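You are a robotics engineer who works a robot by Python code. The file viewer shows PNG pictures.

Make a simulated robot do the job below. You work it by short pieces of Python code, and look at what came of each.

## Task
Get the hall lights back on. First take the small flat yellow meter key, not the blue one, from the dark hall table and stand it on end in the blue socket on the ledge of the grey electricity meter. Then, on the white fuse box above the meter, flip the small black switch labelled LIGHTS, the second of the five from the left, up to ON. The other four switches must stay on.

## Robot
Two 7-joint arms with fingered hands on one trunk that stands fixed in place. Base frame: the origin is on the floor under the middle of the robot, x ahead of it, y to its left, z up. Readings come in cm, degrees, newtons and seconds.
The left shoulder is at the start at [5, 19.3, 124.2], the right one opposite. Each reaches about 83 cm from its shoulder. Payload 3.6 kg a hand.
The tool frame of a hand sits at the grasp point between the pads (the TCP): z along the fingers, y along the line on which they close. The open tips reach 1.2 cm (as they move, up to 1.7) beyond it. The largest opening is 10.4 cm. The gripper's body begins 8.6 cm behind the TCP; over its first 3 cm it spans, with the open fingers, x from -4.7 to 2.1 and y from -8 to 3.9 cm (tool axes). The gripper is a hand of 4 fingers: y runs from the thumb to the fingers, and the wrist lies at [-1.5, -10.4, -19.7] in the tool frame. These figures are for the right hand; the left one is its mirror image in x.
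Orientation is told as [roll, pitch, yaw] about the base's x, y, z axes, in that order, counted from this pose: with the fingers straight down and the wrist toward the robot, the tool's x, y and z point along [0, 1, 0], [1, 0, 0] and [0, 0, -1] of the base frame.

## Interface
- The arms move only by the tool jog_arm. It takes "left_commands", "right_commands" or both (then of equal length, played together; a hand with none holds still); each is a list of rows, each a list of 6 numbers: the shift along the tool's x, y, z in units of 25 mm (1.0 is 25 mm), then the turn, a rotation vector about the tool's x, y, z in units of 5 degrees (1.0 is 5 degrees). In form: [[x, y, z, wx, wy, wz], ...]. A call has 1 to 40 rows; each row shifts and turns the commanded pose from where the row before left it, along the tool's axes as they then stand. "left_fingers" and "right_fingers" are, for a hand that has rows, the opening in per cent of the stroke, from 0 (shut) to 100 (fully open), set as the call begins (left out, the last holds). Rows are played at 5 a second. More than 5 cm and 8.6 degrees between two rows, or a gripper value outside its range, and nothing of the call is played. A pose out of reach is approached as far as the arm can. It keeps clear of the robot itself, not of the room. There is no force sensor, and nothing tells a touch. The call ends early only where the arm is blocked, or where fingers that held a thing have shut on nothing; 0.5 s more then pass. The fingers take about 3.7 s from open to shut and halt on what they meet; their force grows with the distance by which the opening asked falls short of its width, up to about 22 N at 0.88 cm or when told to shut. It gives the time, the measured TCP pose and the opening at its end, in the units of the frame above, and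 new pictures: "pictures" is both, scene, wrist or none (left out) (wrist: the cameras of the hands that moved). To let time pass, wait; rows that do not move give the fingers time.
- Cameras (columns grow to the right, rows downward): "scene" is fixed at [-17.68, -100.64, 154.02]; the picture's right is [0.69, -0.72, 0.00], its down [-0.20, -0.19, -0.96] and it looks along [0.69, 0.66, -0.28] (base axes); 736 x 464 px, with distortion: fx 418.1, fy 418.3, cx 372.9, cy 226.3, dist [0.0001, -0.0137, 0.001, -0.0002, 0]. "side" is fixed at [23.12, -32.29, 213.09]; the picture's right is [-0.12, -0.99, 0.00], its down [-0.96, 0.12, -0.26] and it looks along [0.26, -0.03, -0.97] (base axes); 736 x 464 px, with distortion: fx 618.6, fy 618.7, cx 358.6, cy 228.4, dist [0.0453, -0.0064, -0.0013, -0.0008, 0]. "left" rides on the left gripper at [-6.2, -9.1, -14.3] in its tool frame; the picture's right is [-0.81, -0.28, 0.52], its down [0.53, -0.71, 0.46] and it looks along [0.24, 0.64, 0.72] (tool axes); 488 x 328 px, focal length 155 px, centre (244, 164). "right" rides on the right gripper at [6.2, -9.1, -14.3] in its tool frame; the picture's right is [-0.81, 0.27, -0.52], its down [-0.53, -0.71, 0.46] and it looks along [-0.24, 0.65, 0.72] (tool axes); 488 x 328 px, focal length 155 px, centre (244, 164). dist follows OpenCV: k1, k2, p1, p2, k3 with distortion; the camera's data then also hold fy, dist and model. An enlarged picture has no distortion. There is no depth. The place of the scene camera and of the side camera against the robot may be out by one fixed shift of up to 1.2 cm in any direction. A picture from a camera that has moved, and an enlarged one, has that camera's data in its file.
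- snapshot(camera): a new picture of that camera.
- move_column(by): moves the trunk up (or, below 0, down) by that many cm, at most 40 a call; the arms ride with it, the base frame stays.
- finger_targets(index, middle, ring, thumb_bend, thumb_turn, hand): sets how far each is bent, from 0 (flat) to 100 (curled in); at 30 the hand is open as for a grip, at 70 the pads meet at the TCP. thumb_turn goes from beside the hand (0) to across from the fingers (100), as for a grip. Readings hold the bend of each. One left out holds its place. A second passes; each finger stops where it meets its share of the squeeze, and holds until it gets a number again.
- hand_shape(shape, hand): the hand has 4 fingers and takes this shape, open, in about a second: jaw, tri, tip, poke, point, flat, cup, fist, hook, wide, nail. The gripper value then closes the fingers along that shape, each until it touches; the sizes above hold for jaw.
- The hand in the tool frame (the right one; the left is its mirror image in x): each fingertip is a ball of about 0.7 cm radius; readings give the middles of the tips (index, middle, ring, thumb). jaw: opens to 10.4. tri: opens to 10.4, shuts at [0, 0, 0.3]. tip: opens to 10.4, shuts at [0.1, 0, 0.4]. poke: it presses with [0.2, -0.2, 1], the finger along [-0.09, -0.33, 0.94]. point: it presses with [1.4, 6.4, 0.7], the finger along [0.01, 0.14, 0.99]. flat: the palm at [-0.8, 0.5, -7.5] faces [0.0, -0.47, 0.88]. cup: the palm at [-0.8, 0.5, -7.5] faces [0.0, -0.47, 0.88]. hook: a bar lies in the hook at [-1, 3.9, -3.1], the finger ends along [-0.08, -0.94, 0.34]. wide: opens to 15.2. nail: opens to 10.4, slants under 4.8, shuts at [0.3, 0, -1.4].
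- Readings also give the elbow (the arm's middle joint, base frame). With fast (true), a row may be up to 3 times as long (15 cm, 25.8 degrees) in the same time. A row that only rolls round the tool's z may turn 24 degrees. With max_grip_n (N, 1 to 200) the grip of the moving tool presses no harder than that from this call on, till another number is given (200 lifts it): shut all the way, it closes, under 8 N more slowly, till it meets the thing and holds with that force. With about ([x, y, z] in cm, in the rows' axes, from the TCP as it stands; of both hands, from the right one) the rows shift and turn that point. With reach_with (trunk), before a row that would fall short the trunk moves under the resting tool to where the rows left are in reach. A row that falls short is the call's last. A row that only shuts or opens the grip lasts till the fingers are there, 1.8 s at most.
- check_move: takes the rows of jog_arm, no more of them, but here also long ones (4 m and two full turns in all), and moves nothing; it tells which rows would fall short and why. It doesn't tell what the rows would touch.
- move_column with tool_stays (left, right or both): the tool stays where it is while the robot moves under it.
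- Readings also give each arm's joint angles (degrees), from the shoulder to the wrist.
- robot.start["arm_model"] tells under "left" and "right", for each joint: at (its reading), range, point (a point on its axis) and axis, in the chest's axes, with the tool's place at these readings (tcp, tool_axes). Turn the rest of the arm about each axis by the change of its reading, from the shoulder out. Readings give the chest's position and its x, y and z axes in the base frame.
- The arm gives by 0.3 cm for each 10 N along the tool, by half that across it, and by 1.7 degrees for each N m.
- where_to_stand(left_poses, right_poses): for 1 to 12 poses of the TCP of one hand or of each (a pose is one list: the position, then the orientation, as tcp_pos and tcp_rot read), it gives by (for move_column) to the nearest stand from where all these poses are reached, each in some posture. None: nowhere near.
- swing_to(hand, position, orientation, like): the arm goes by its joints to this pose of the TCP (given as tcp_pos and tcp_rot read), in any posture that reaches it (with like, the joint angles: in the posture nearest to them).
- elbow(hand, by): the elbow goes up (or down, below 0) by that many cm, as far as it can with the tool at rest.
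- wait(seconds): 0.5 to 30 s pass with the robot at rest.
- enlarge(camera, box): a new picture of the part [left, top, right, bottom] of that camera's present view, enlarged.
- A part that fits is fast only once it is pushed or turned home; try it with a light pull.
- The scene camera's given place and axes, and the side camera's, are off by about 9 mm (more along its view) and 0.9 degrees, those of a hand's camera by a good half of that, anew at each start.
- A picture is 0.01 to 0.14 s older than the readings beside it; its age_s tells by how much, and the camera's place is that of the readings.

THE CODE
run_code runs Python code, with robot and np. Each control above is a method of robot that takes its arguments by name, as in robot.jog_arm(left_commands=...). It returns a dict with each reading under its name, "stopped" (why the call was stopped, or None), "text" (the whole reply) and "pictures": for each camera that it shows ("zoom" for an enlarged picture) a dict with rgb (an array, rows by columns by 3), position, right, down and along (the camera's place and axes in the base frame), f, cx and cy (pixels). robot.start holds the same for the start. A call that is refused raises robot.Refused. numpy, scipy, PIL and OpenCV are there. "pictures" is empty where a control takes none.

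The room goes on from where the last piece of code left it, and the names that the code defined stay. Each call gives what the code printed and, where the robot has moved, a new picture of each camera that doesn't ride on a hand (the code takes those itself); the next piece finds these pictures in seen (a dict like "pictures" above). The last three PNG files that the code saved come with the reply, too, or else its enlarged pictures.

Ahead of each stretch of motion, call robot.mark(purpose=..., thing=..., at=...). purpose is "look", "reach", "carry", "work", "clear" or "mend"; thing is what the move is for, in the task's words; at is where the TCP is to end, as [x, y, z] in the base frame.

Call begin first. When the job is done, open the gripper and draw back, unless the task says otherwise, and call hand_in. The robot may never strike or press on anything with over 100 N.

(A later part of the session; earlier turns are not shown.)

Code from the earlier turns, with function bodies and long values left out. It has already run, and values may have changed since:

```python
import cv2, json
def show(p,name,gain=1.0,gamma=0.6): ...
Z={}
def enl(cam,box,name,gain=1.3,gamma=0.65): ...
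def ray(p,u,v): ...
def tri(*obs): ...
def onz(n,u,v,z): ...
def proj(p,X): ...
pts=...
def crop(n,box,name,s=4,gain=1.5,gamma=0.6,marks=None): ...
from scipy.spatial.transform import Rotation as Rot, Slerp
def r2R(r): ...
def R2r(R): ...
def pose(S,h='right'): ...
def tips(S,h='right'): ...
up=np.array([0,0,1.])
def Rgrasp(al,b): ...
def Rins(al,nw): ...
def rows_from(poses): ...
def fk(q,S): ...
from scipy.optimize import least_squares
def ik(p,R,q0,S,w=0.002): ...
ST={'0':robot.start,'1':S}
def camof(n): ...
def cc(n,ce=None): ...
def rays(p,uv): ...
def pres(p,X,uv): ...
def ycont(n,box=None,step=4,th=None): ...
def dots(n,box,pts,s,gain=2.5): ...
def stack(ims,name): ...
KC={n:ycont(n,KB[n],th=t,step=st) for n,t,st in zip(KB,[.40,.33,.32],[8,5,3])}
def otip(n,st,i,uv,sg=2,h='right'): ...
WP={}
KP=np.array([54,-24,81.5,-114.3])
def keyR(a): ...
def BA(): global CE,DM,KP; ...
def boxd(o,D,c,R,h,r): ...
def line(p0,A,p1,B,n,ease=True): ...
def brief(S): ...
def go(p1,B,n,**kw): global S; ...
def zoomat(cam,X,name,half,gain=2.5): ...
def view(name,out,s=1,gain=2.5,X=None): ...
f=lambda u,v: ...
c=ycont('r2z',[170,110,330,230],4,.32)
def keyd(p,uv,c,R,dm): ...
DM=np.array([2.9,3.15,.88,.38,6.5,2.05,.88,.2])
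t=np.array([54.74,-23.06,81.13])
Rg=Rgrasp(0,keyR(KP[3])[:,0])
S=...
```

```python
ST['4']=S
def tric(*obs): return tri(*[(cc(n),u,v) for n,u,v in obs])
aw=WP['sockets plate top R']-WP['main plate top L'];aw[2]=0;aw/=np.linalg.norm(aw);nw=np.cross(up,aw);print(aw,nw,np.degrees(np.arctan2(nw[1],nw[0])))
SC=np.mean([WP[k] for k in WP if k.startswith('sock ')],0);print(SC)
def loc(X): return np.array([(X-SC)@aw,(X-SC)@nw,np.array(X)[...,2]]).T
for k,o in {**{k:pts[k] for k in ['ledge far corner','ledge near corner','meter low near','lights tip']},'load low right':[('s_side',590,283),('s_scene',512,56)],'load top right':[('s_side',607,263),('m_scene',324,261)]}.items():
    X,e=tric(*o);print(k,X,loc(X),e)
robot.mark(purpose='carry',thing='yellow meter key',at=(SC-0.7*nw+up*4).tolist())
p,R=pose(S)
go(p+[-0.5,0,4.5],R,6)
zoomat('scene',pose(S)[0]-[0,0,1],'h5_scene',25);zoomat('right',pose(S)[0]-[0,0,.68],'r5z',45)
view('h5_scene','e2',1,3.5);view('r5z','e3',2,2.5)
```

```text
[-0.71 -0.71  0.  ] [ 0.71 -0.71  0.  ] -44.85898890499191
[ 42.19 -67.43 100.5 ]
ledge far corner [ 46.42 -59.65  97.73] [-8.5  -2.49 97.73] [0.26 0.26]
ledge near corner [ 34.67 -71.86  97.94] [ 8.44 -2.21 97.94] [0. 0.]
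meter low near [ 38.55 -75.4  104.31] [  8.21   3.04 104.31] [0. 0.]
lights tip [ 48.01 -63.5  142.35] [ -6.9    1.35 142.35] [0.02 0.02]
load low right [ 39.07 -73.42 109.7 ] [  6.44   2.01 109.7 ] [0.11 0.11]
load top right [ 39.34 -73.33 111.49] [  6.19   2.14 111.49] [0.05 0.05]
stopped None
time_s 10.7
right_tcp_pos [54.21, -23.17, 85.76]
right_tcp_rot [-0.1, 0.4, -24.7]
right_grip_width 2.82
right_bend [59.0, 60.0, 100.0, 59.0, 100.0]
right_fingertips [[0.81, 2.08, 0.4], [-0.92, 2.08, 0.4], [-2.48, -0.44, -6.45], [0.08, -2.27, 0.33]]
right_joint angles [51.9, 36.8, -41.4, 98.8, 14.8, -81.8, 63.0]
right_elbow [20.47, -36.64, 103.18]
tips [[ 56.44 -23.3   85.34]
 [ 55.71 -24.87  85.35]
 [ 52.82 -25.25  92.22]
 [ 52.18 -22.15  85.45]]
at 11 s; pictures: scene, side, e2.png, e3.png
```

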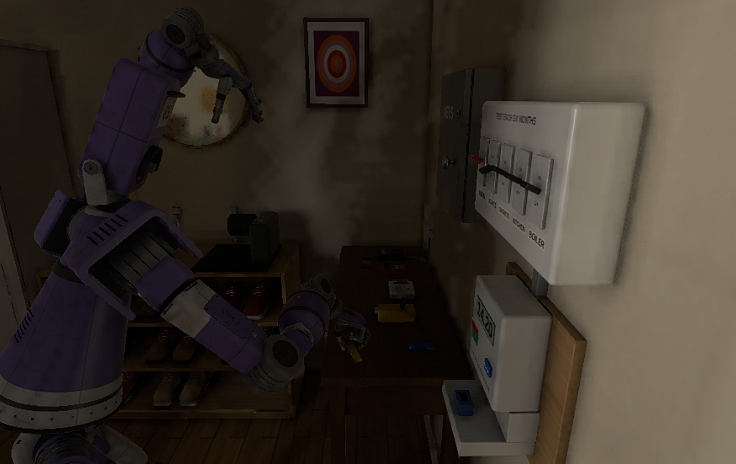

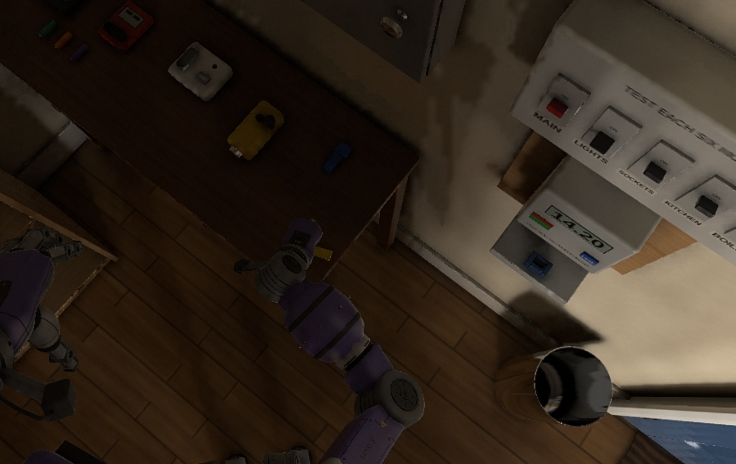

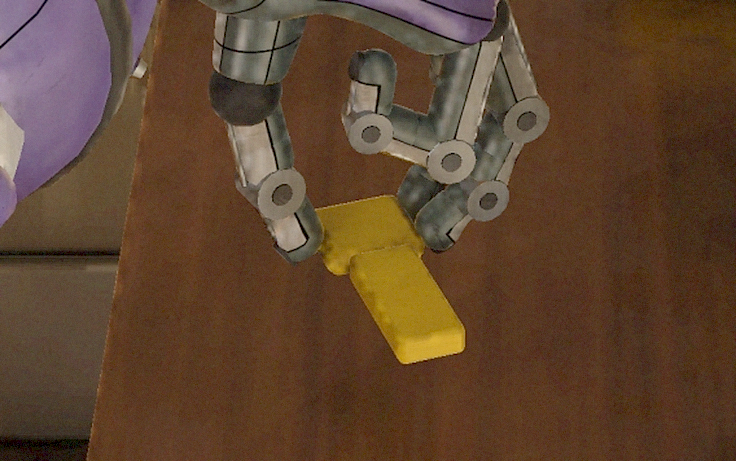

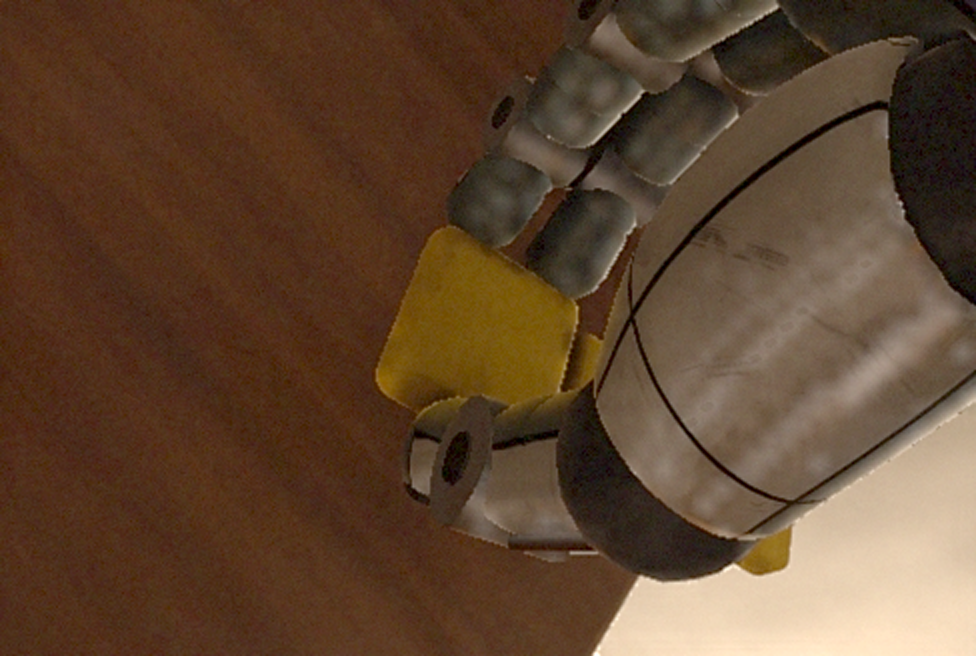

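```python
ST['5']=S
def bez(ctrl,A,B,n,r0=0,r1=1):
    from math import comb
    rv=Rot.from_matrix(A.T@B).as_rotvec();out=[];m=len(ctrl)-1
    for t in np.linspace(0,1,n+1):
        s=0.3*t+0.7*(3*t*t-2*t**3)
        p=sum(comb(m,k)*s**k*(1-s)**(m-k)*np.array(c) for k,c in enumerate(ctrl))
        u=np.clip((s-r0)/(r1-r0),0,1)
        out.append((p,A@Rot.from_rotvec(rv*u).as_matrix()))
    return out
p,R=pose(S);Ri=Rins(0,nw);t=SC-2.2*nw;t[2]=109.2
path=bez([p,p+[-3,0,14],t-14*nw+up*1,t],R,Ri,28)
rows=rows_from(path);a=np.array(rows);print(np.linalg.norm(a[:,:3],axis=1).max()*2.5,np.linalg.norm(a[:,3:],axis=1).max()*5)
q=np.array(S['right_joint angles'])
for pp,RR in path[::2]:
    q,e=ik(pp,RR,q,S);print(pp,'tip',pp+RR@[-6.5,0,.7],loc(pp+RR@[-6.5,0,.7]),q.round(0),fk(q,S)[2][3].round(0))
fin=SC-.7*nw+up*3.8
print(robot.check_move(right_commands=rows_from(path+[(fin,Ri),(fin-8*nw,Ri)]))['text'])
```

```text
3.234549800633011 6.382066734978426
[ 54.21 -23.17  85.76] tip [ 51.49 -29.07  85.07] [-33.75 -20.46  85.07] [ 52.  37. -41.  99.  15. -82.  63.] [ 20. -36. 103.]
[ 53.87 -23.27  87.08] tip [ 50.93 -29.03  86.17] [-33.38 -20.89  86.17] [ 50.  38. -40. 103.  12. -84.  67.] [ 20. -37. 103.]
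[ 53.15 -23.8   89.11] tip [ 49.89 -29.32  87.85] [-32.45 -21.43  87.85] [ 48.  39. -38. 109.   8. -86.  73.] [ 18. -38. 103.]
[ 51.91 -25.12  91.68] tip [ 48.3  -30.28  89.91] [-30.65 -21.87  89.91] [ 43.  42. -35. 117.   3. -88.  80.] [ 17. -39. 103.]
[ 50.09 -27.5   94.56] tip [ 46.21 -32.18  92.16] [-27.82 -22.02  92.16] [ 37.  46. -31. 125.  -3. -90.  88.] [ 14. -41. 103.]
[ 47.77 -31.03  97.56] tip [ 43.75 -35.13  94.43] [-24.   -21.68  94.43] [ 28.  51. -25. 132.  -9. -91.  98.] [ 10. -43. 104.]
[ 45.16 -35.57 100.47] tip [ 41.2  -39.03  96.58] [-19.44 -20.73  96.58] [ 16.  55. -14. 137. -15. -90. 109.] [  6. -45. 106.]
[ 42.57 -40.82 103.11] tip [ 38.9  -43.61  98.47] [-14.56 -19.14  98.47] [  0.  55.   2. 140. -20. -86. 118.] [  1. -45. 106.]
[ 40.34 -46.34 105.33] tip [ 37.16 -48.5  100.04] [ -9.87 -16.92 100.04] [ -9.  49.  16. 139. -25. -81. 125.] [ -3. -43. 106.]
[ 38.76 -51.67 107.05] tip [ 36.23 -53.27 101.24] [ -5.83 -14.21 101.24] [-11.  44.  23. 135. -29. -77. 133.] [ -4. -42. 105.]
[ 38.   -56.39 108.23] tip [ 36.22 -57.55 102.05] [ -2.79 -11.2  102.05] [ -8.  42.  26. 129. -32. -75. 140.] [ -3. -41. 103.]
[ 38.07 -60.22 108.92] tip [ 37.03 -61.07 102.53] [ -0.87  -8.15 102.53] [ -2.  40.  26. 122. -36. -74. 146.] [ -1. -40. 102.]
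[ 38.78 -63.03 109.22] tip [ 38.41 -63.69 102.73] [  0.01  -5.32 102.73] [  6.  39.  24. 115. -40. -75. 152.] [  2. -40. 101.]
[ 39.78 -64.88 109.26] tip [ 39.94 -65.42 102.75] [  0.16  -3.02 102.75] [ 13.  39.  21. 108. -43. -75. 157.] [  4. -40. 100.]
[ 40.63 -65.88 109.2 ] tip [ 41.13 -66.37 102.7 ] [ -0.   -1.5 102.7] [ 18.  38.  19. 103. -45. -76. 160.] [  7. -39. 100.]
every row is in reach
right fingertips at the last pose, as now bent (base frame): [[35.0, -63.1, 104.8], [35.0, -63.1, 103.1], [31.9, -56.4, 101.5], [38.0, -59.9, 104.0]]
at 11 s; pictures: scene, side
```

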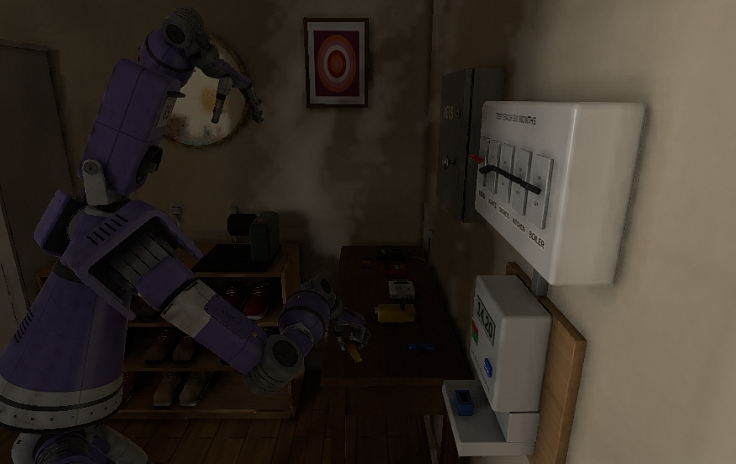

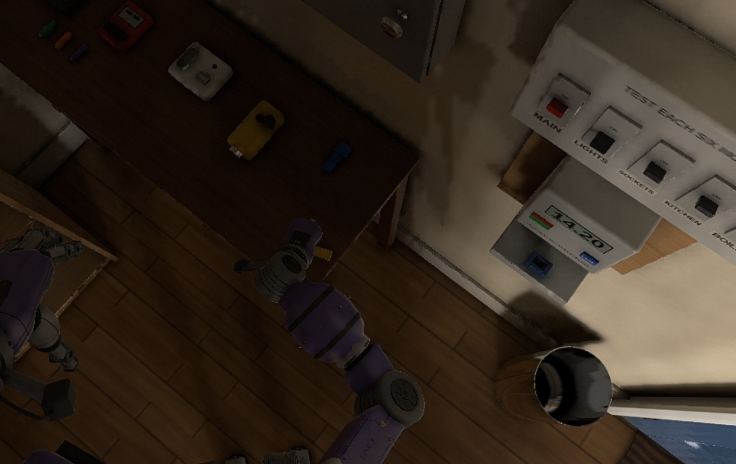

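```python
path=bez([p,p+[-1,-3,14],t-9*nw+up*1.5-2*aw,t],R,Ri,26)
print(np.array([loc(pp+RR@[-6.5,0,.7]) for pp,RR in path[12::2]]))
ck=robot.check_move(right_commands=rows_from(path+[(fin,Ri)]))['text'];print(ck)
if ck.startswith('every row'):
    S=robot.jog_arm(right_commands=rows_from(path));brief(S);ST['6']=S
    c=SC+up*4-nw
    zoomat('scene',c,'h6_scene',45);zoomat('side',c,'h6_side',32);zoomat('right',c,'r6z',60)
    X=np.vstack([tips(S),SC])
    view('h6_scene','e1',2,1.8,X);view('h6_side','e2',2,1.8,X);view('r6z','e3',2,1.5,X)
```

```text
[[-17.57 -16.97  97.66]
 [-12.56 -14.79  99.57]
 [ -8.   -12.25 101.04]
 [ -4.35  -9.54 102.05]
 [ -1.86  -6.88 102.62]
 [ -0.5   -4.52 102.82]
 [ -0.02  -2.67 102.8 ]
 [ -0.    -1.5  102.7 ]]
every row is in reach
right fingertips at the last pose, as now bent (base frame): [[40.7, -68.7, 104.8], [40.7, -68.7, 103.1], [37.6, -62.0, 101.5], [43.7, -65.6, 104.0]]
stopped None
time_s 16.3
right_tcp_pos [41.0, -65.89, 109.02]
right_tcp_rot [90.0, -0.1, -134.7]
right_grip_width 2.82
right_bend [59.0, 60.0, 100.0, 59.0, 100.0]
right_fingertips [[0.81, 2.08, 0.4], [-0.92, 2.08, 0.4], [-2.48, -0.44, -6.45], [0.08, -2.27, 0.33]]
right_joint angles [20.2, 33.5, 22.3, 102.5, -48.4, -71.3, 156.4]
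right_elbow [7.85, -37.49, 98.84]
tips [[ 39.82 -67.65 109.83]
 [ 39.82 -67.65 108.1 ]
 [ 36.72 -61.04 106.54]
 [ 42.83 -64.51 109.1 ]]
h6_scene [[377.06 139.6 ]
 [373.64 182.14]
 [167.92 176.98]
 [347.84  86.11]
 [389.88 327.58]]
h6_side [[491.96 254.27]
 [469.35 268.85]
 [202.65 439.32]
 [327.03 151.67]
 [351.32 237.75]]
r6z [[170.64  71.45]
 [200.42  90.96]
 [346.39 100.33]
 [155.85 164.43]
 [291.15 206.44]]
at 16 s; pictures: scene, side, e1.png, e2.png, e3.png
```

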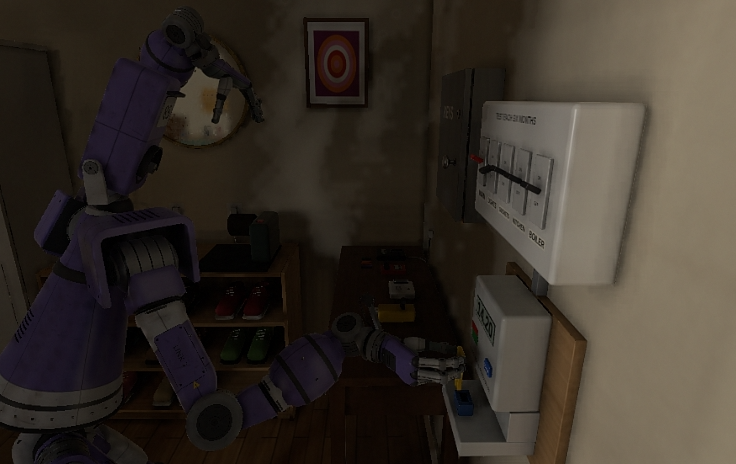

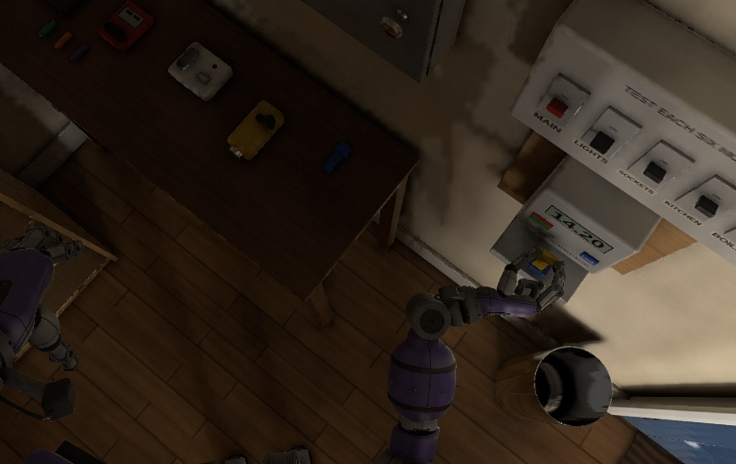

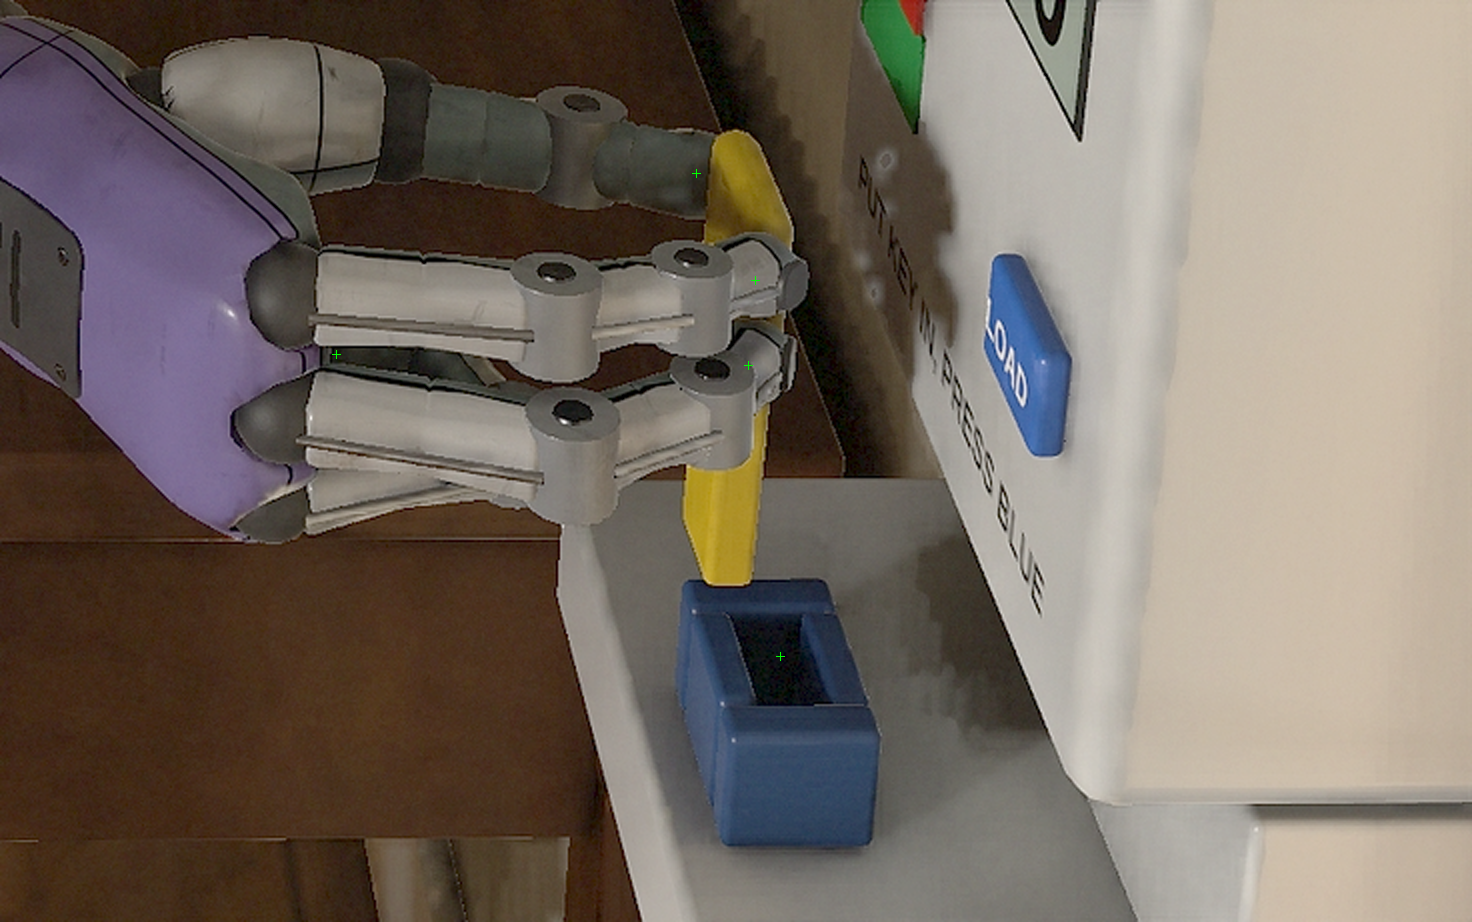

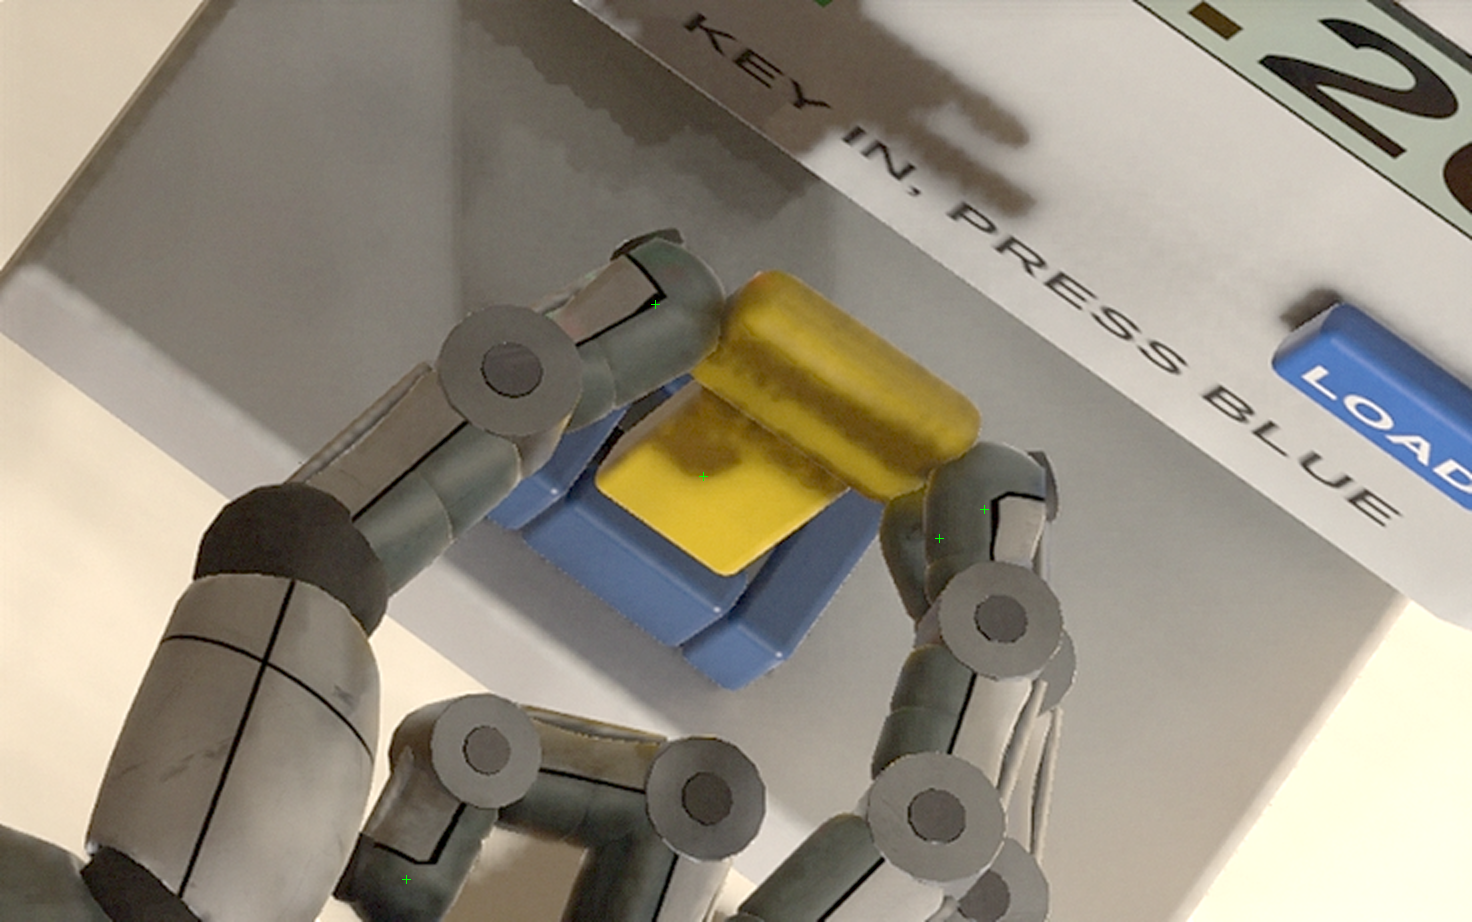

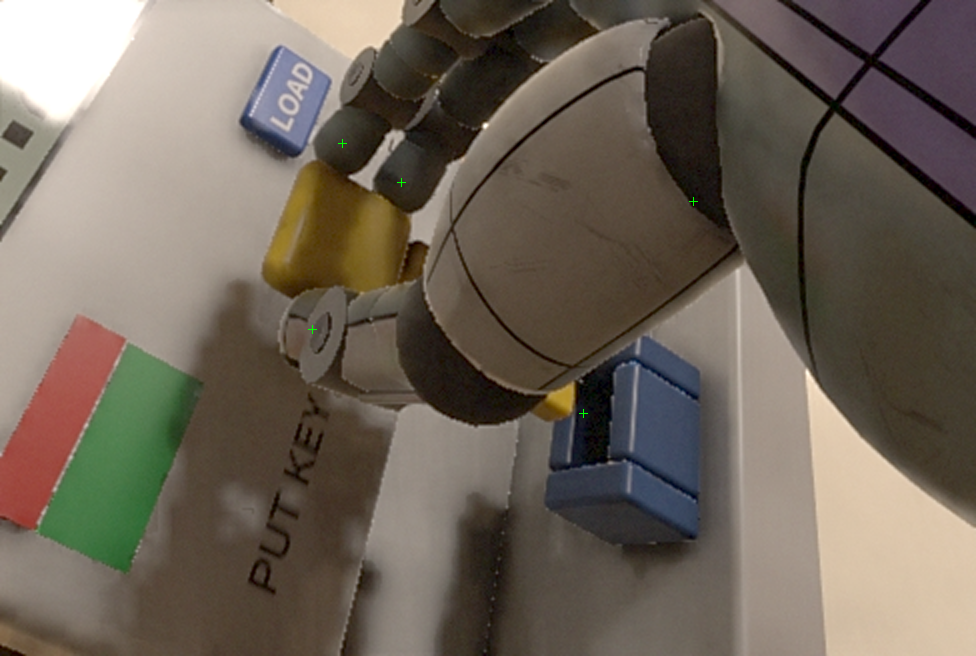

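```python
def mcont(m,step):
    m=m.astype(np.uint8);m=cv2.morphologyEx(m,cv2.MORPH_OPEN,np.ones((3,3)));m=cv2.morphologyEx(m,cv2.MORPH_CLOSE,np.ones((5,5)))
    m4=cv2.resize(cv2.GaussianBlur(m.astype(np.float32),(0,0),0.7),None,fx=4,fy=4)>0.5
    cs,_=cv2.findContours(m4.astype(np.uint8),cv2.RETR_EXTERNAL,cv2.CHAIN_APPROX_NONE)
    return (np.vstack([c[:,0][::step*4] for c in cs if len(c)>100])+.5)/4-.5
def inbox(c,bx): return (c[:,0]>bx[0])&(c[:,0]<bx[2])&(c[:,1]>bx[1])&(c[:,1]<bx[3])
def blue(n,bx,step):
    a=cv2.GaussianBlur(Z[n]['rgb'].astype(np.float32),(0,0),0.7);c=mcont((a[...,2]-a[...,0])/(a[...,2]+a[...,0]+8)>.12,step);c=c[inbox(c,bx)]
    hl=cv2.convexHull(c.astype(np.float32));return np.array([q for q in c if cv2.pointPolygonTest(hl,(float(q[0]),float(q[1])),True)<1.3])
SB={'s_scene':[230,135,410,365],'s_side2':[180,60,560,400],'r6z':[265,160,360,280]}
SCn={n:blue(n,SB[n],s) for n,s in zip(SB,[7,10,4])}
SCn['r6z']=SCn['r6z'][~inbox(SCn['r6z'],[0,0,322,216])]
def sockF(x,names):
    R=keyR(x[3]);r=[]
    for n in names:
        p=cc(n);r.append(boxd(p['position'],rays(p,SCn[n])[0],x[:3]-up*x[6]/2,R,x[4:7]/2,.2)/.03)
    return np.concatenate(r)
for names in (list(SB),['s_scene','s_side2']):
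    r=least_squares(sockF,np.r_[SC,-45,2.9,4.3,2.6],args=(names,),loss='soft_l1');print('sock',r.x,r.cost);SK=r.x
def yel(n,step):
    a=cv2.GaussianBlur(Z[n]['rgb'].astype(np.float32),(0,0),0.7);return mcont(((a[...,1]-a[...,2])/(a[...,0]+6)>.48),step)
c1=yel('h6_scene',3);c1=c1[inbox(c1,[335,55,405,113])|inbox(c1,[335,238,405,300])|inbox(c1,[380,206,405,300])]
c2=yel('h6_side',4);c2=c2[inbox(c2,[365,125,500,216])|inbox(c2,[290,198,422,295])]
K6={'h6_scene':c1,'h6_side':c2}
Rk0=np.array([-up,aw,np.cross(-up,aw)]).T
def fitkey(K,c0):
    def F(x):
        R=Rot.from_rotvec(np.radians(x[3]*aw+x[4]*nw+x[5]*up)).as_matrix()@Rk0
        return np.concatenate([(keyd(cc(n),K[n],x[:3],R,DM)-x[6])/.03 for n in K]+[x[6:]/.03])
    r=least_squares(F,np.r_[c0,0,0,0,0],loss='soft_l1');x=r.x
    R=Rot.from_rotvec(np.radians(x[3]*aw+x[4]*nw+x[5]*up)).as_matrix()@Rk0
    print('key',x,r.cost,np.sqrt(np.diag(np.linalg.inv(r.jac.T@r.jac))));return x[:3],R
SC=SK[:3].copy()
p,R=pose(S);kc,kR=fitkey(K6,p+R@[0,0,.6])
print('head loc',loc(kc),'tip loc',loc(kc+kR[:,0]*6.5),'in tool',R.T@(kc-p))
stack([dots('s_scene',SB['s_scene'],SCn['s_scene'],2),dots('s_side2',SB['s_side2'],SCn['s_side2'],1),dots('r6z',SB['r6z'],SCn['r6z'],3)],'c1')
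stack([dots('h6_scene',[320,50,420,310],c1,3,1.5),dots('h6_side',[280,120,510,310],c2,3,1.5)],'c2')
```

```text
sock [ 42.18 -67.42 100.52 -44.52   2.77   4.32   2.53] 146.07801274493028
sock [ 42.18 -67.43 100.52 -44.61   2.76   4.34   2.5 ] 8.29500856378679
key [ 41.61 -66.46 109.05  -2.41  -1.94   3.53  -0.13] 800.1812136894201 [0.01 0.01 0.02 0.17 0.21 0.66 0.01]
head loc [ -0.28  -1.09 109.05] tip loc [ -0.05  -1.35 102.56] in tool [ 0.03 -0.02  0.83]
at 16 s; pictures: c1.png, c2.png
```

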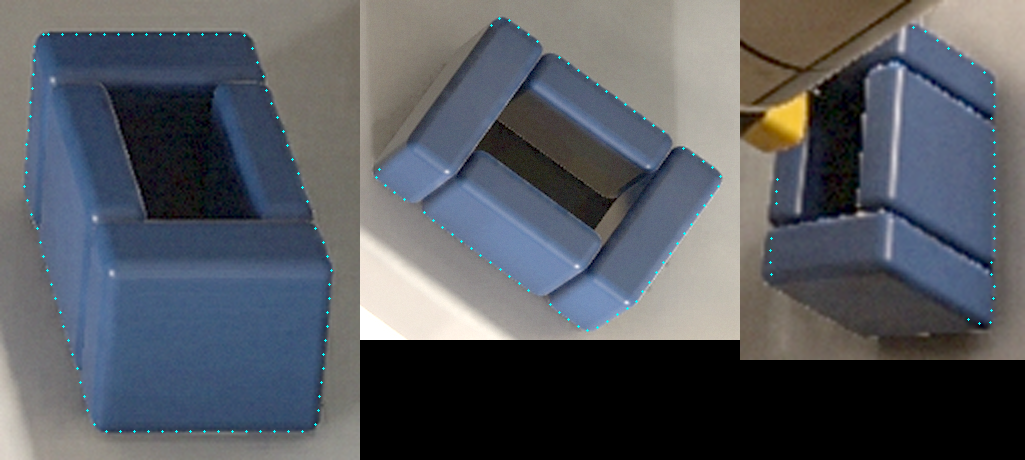

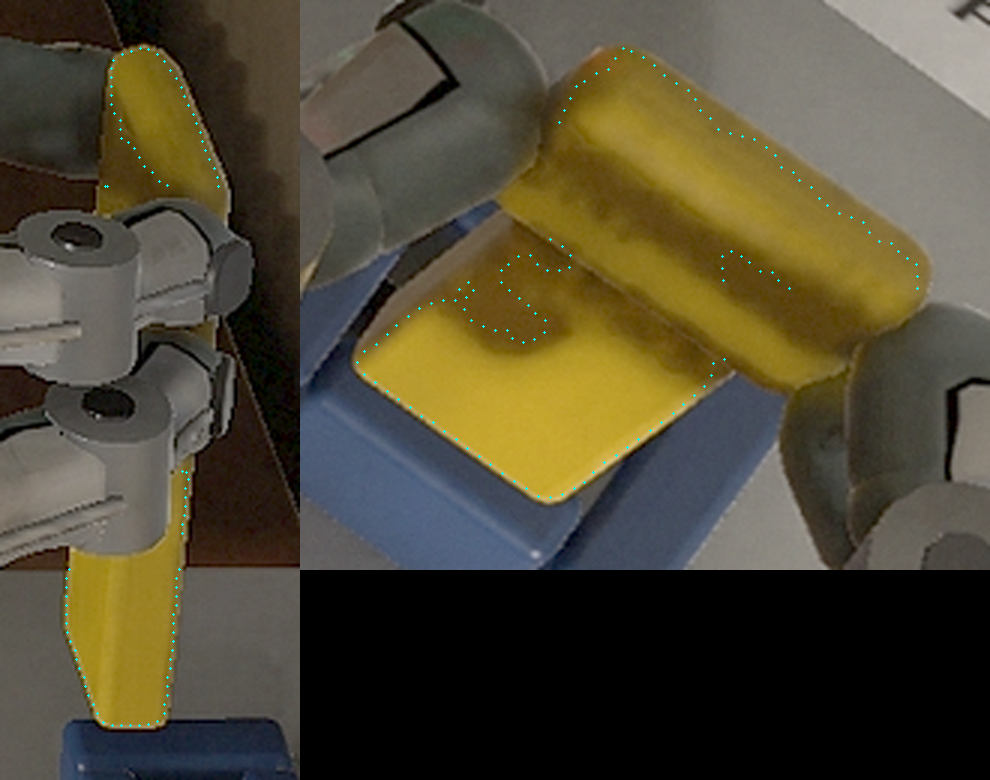

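```python
a1=np.array([(143,44),(120,50),(110,70),(106,110),(102,160),(98,205),(170,55),(190,92),(210,138),(228,180),(230,210),(215,335),(194,475),(187,545),(180,620),(172,690),(163,727),(130,729),(100,724),(82,680),(64,625),(68,570)])
a2=np.array([(625,44),(680,72),(740,114),(800,156),(860,198),(910,234),(931,272),(575,72),(556,100),(490,218),(440,262),(390,308),(352,362),(400,410),(460,452),(510,488),(545,503),(600,474),(660,430),(720,386)])
K6={'h6_scene':(a1+.5)/3-.5+[320,50],'h6_side':(a2-[300,0]+.5)/3-.5+[280,120]}
kc,kR=fitkey(K6,p+R@[0,0,.6])
print('head loc',loc(kc),'tip loc',loc(kc+kR[:,0]*6.5),'in tool',R.T@(kc-p),'tcp',loc(p))
def outline(n,bx,c,Rk):
    g=np.mgrid[bx[1]:bx[3]:.5,bx[0]:bx[2]:.5];uv=np.c_[g[1].ravel(),g[0].ravel()]
    d=keyd(cc(n),uv,c,Rk,DM).reshape(g[0].shape)
    cs,_=cv2.findContours((d<0).astype(np.uint8),cv2.RETR_EXTERNAL,cv2.CHAIN_APPROX_NONE);return cs[0][::6,0]/2+bx[:2]
stack([dots(n,bx,outline(n,bx,kc,kR),3,1.5) for n,bx in [('h6_scene',[320,50,420,310]),('h6_side',[280,120,510,310]),('r6z',[120,70,300,220])]],'c2')
```

```text
key [ 41.59 -66.41 109.07  -1.15  -0.39   0.52   0.02] 10.447048053572082 [0.02 0.02 0.02 0.16 0.29 0.57 0.01]
head loc [ -0.3   -1.14 109.07] tip loc [ -0.26  -1.27 102.57] in tool [ 0.05 -0.04  0.78] tcp [ -0.25  -1.92 109.02]
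at 16 s; pictures: c2.png
```

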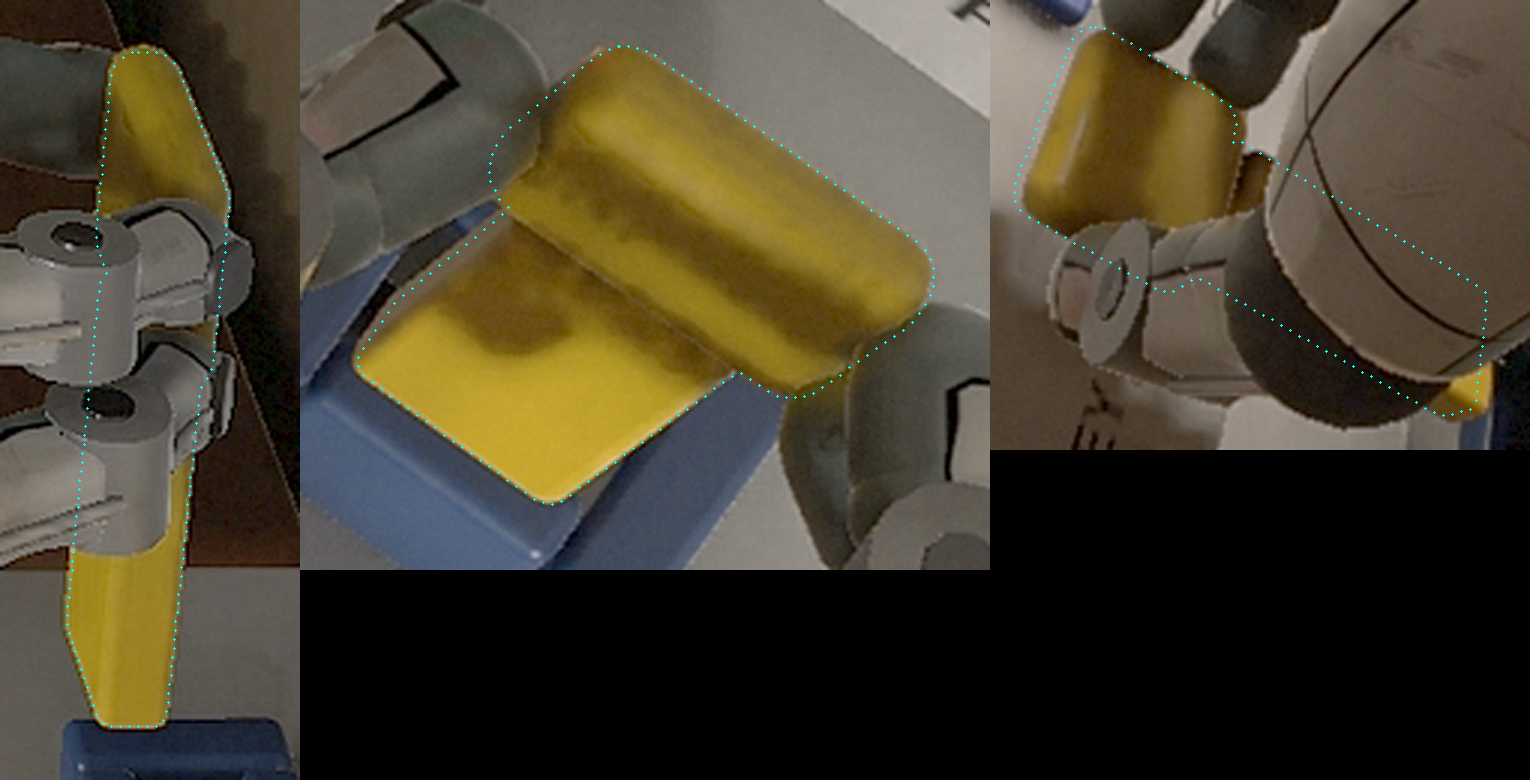

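```python
kT=R.T@(kc-p);kRT=R.T@kR
Rt=Rot.from_euler('z',0.1,degrees=True).as_matrix()@Rk0@kRT.T
def tcp_for(ztip): return np.array([SC[0],SC[1],ztip+6.5])-Rt@kT
robot.mark(purpose='carry',thing='yellow meter key',at=tcp_for(98.1).tolist())
go(tcp_for(100.9),Rt,5);ST['7']=S
p,R=pose(S);kc=p+R@kT;kR=R@kRT;print('tip',loc(kc+kR[:,0]*6.5))
c=SC+up*3
zoomat('scene',c,'h7_scene',35);zoomat('side',c,'h7_side',26);zoomat('right',c,'r7z',45)
stack([dots(n,bx,outline(n,bx,kc,kR),2,1.5) for n,bx in [('h7_scene',[290,60,450,400]),('h7_side',[220,90,520,380]),('r7z',[100,50,400,300])]],'c2')
```

```text
stopped None
time_s 17.6
right_tcp_pos [41.28, -66.88, 107.24]
right_tcp_rot [91.1, 0.5, -135.0]
right_grip_width 2.82
right_bend [59.0, 60.0, 100.0, 59.0, 100.0]
right_fingertips [[0.81, 2.08, 0.4], [-0.92, 2.08, 0.4], [-2.48, -0.44, -6.45], [0.08, -2.27, 0.33]]
right_joint angles [22.6, 30.2, 23.7, 97.2, -53.1, -66.0, 159.4]
right_elbow [8.7, -36.29, 98.11]
tips [[ 40.08 -68.63 108.04]
 [ 40.11 -68.64 106.31]
 [ 37.08 -62.03 104.64]
 [ 43.12 -65.51 107.35]]
tip [  0.18  -0.25 100.8 ]
at 18 s; pictures: scene, side, c2.png
```

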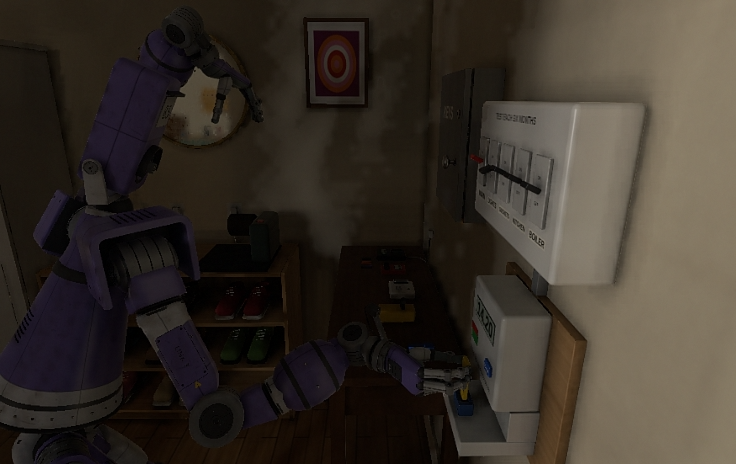

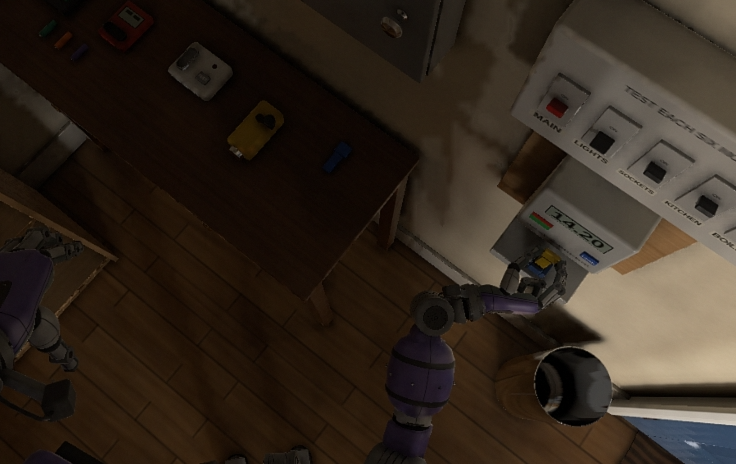

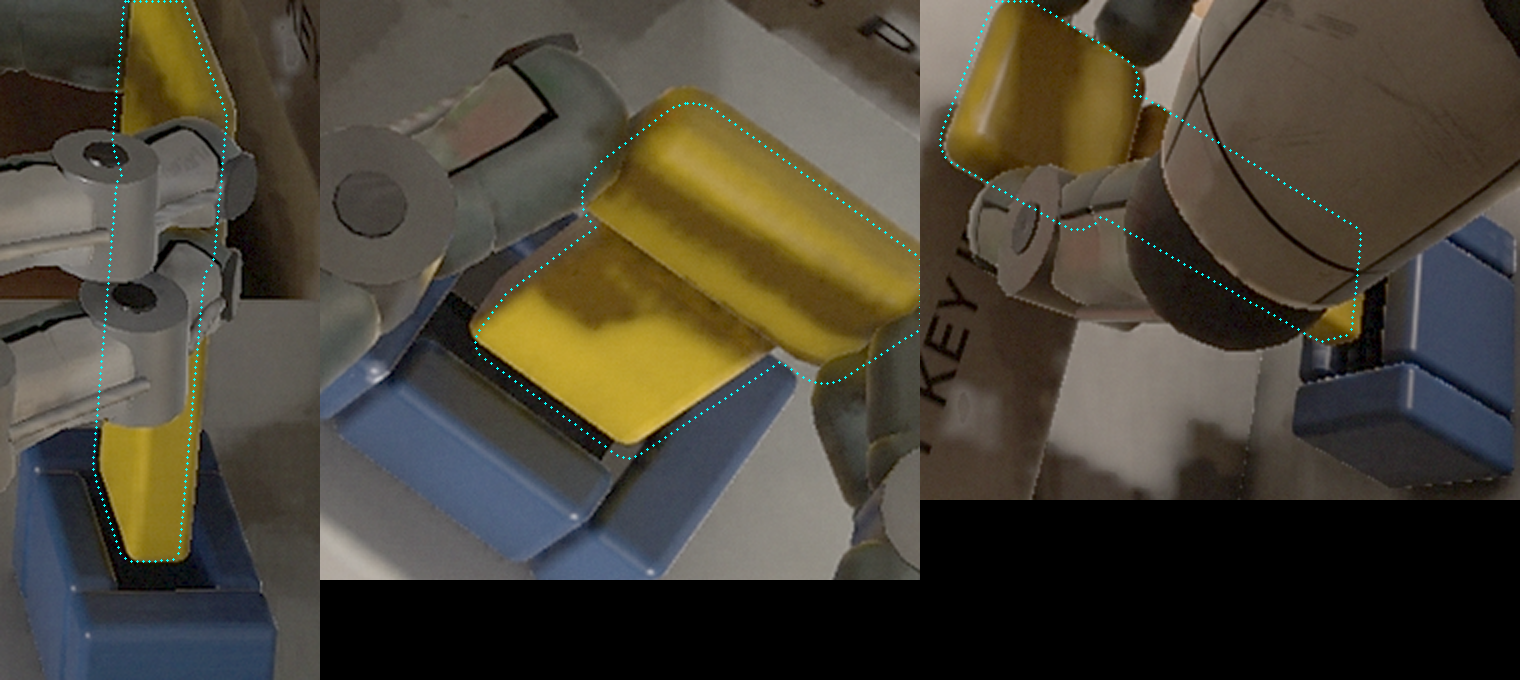

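```python
def onplane(n,uv,X0,N):
    p=cc(n);d=rays(p,uv)[0][0];o=p['position'];return o+d*((X0-o)@N)/(d@N)
for uv in [(303,243),(283,178),(357,243),(337,190)]: print('inner',loc(onplane('s_scene',uv,SC-.15*up,up)))
for w in (.6,.68):
    for uv in [(320,181),(435,259)]: print('floor',w,loc(onplane('s_side2',uv,SC+w*nw,nw)))
for uv in [(318,177),(447,275)]: print('ends',loc(onplane('s_side2',uv,SC-.15*up,up)))
a1=np.array([(128,30),(124,100),(205,35),(225,85),(235,115),(205,360),(199,450),(192,530),(180,561),(145,561),(125,540),(102,470),(104,430)])
a2=np.array([(692,85),(760,122),(840,178),(900,220),(650,103),(560,237),(510,276),(469,326),(520,373),(590,422),(630,444),(690,408),(750,364)])
K7={'h7_scene':(a1+.5)/2-.5+[290,60],'h7_side':(a2-[320,0]+.5)/2-.5+[220,90]}
kc,kR=fitkey(K7,kc);tip=kc+kR[:,0]*6.5;print(loc(kc),loc(tip))
```

```text
inner [  1.1   -0.65 100.37]
inner [ -1.24  -0.65 100.37]
inner [  1.11   0.66 100.37]
inner [ -0.79   0.61 100.37]
floor 0.6 [-0.98  0.6  98.39]
floor 0.6 [ 1.18  0.6  98.63]
floor 0.68 [-0.96  0.68 98.16]
floor 0.68 [ 1.21  0.68 98.4 ]
ends [ -1.23  -0.05 100.37]
ends [  1.28  -0.1  100.37]
key [ 42.05 -67.45 107.24  -0.09  -0.14   0.39   0.01] 3.900707875530755 [0.02 0.02 0.03 0.2  0.3  0.77 0.01]
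[  0.11  -0.08 107.24] [  0.12  -0.09 100.74]
at 18 s; pictures: none, as the robot has not moved
```

```python
p,R=pose(S);cor=-0.13*aw+0.09*nw
path=[(p,R)]+[(p+cor*a-up*d,R) for a,d in [(.8,.1),(1,.4),(1,.8),(1,1.3),(1,1.8),(1,2.2),(1,2.45),(1,2.6)]]
S=robot.jog_arm(right_commands=rows_from(path));brief(S);ST['8']=S
kc8=kc+cor-2.6*up
c=SC+up*2
zoomat('scene',c,'h8_scene',35);zoomat('side',c,'h8_side',26);zoomat('right',c,'r8z',45)
stack([dots(n,bx,outline(n,bx,kc8,kR),2,1.5) for n,bx in [('h8_scene',[290,60,450,400]),('h8_side',[220,90,520,380]),('r8z',[100,50,400,300])]],'c2')
```

```text
stopped None
time_s 19.6
right_tcp_pos [41.44, -66.99, 104.52]
right_tcp_rot [91.1, 0.5, -135.0]
right_grip_width 2.82
right_bend [59.0, 60.0, 100.0, 59.0, 100.0]
right_fingertips [[0.81, 2.08, 0.4], [-0.92, 2.08, 0.4], [-2.48, -0.44, -6.45], [0.08, -2.27, 0.33]]
right_joint angles [23.7, 26.2, 25.0, 93.5, -58.1, -61.7, 162.2]
right_elbow [9.07, -34.22, 97.0]
tips [[ 40.24 -68.74 105.32]
 [ 40.27 -68.75 103.59]
 [ 37.24 -62.14 101.92]
 [ 43.28 -65.62 104.63]]
at 20 s; pictures: scene, side, c2.png
```

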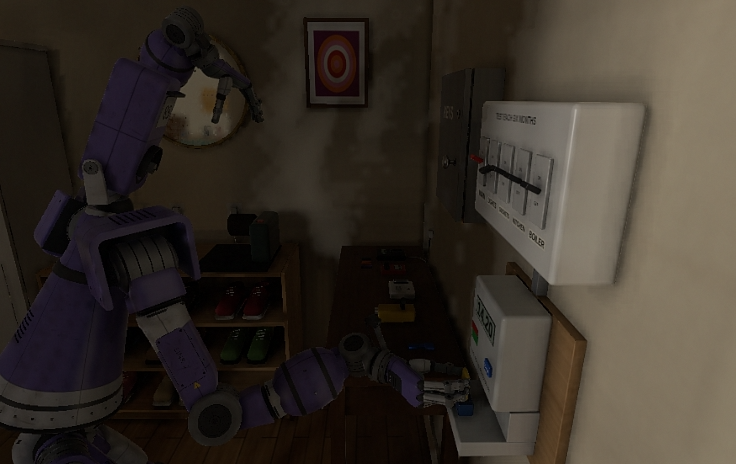

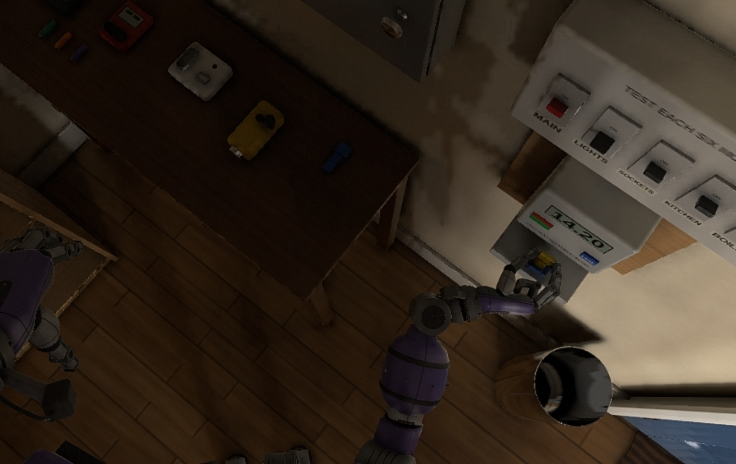

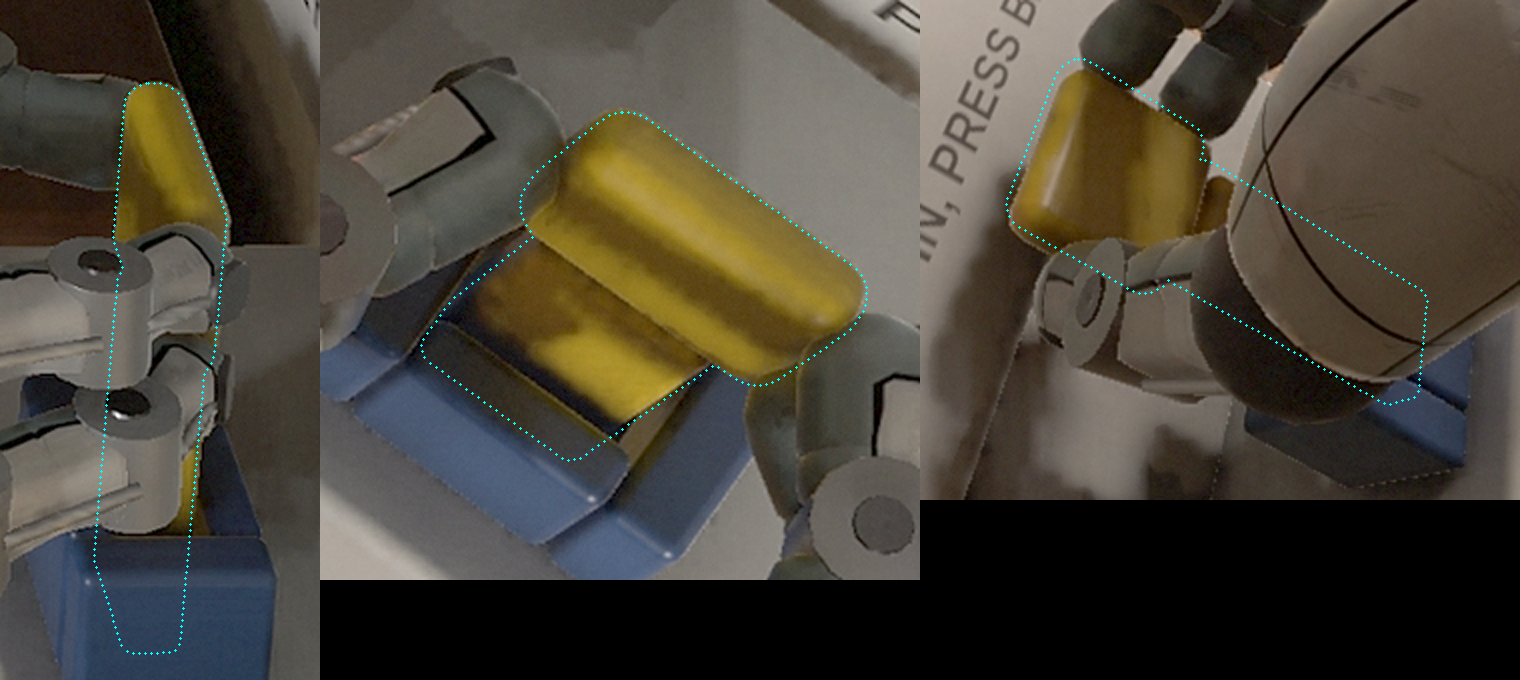

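```python
p,R=pose(S)
robot.mark(purpose='work',thing='yellow meter key',at=(p-.3*up).tolist())
go(p-.3*up,R,2)
zoomat('scene',c,'h9_scene',35);zoomat('side',c,'h9_side',26)
stack([dots(n,bx,outline(n,bx,kc8,kR),2,1.5) for n,bx in [('h8_scene',[290,60,450,400]),('h9_scene',[290,60,450,400]),('h9_side',[220,90,520,380])]],'c2')
def topy(n):
    a=cv2.GaussianBlur(Z[n]['rgb'].astype(np.float32),(0,0),1)[85:125,362:372].mean(1);s=a[:,1]-a[:,2];return 85+np.interp((s[:5].mean()+s.max())/2,np.maximum.accumulate(s),np.arange(len(s)))
print(topy('h8_scene'),topy('h9_scene'),proj(cc('h9_scene'),kc8)-proj(cc('h9_scene'),kc8+.3*up))
```

```text
stopped None
time_s 20.3
right_tcp_pos [41.46, -66.86, 104.51]
right_tcp_rot [91.2, 0.5, -135.0]
right_grip_width 2.81
right_bend [59.0, 60.0, 100.0, 59.0, 100.0]
right_fingertips [[0.93, 2.24, 0.35], [-0.92, 2.08, 0.4], [-2.48, -0.44, -6.45], [0.04, -2.2, 0.33]]
right_joint angles [23.6, 26.0, 24.9, 93.5, -58.5, -61.7, 162.5]
right_elbow [9.07, -34.1, 96.8]
tips [[ 40.1  -68.68 105.43]
 [ 40.29 -68.62 103.58]
 [ 37.26 -62.01 101.9 ]
 [ 43.25 -65.54 104.58]]
102.03475700425571 101.92291968381224 [-0.77  9.  ]
at 20 s; pictures: scene, side, c2.png
```

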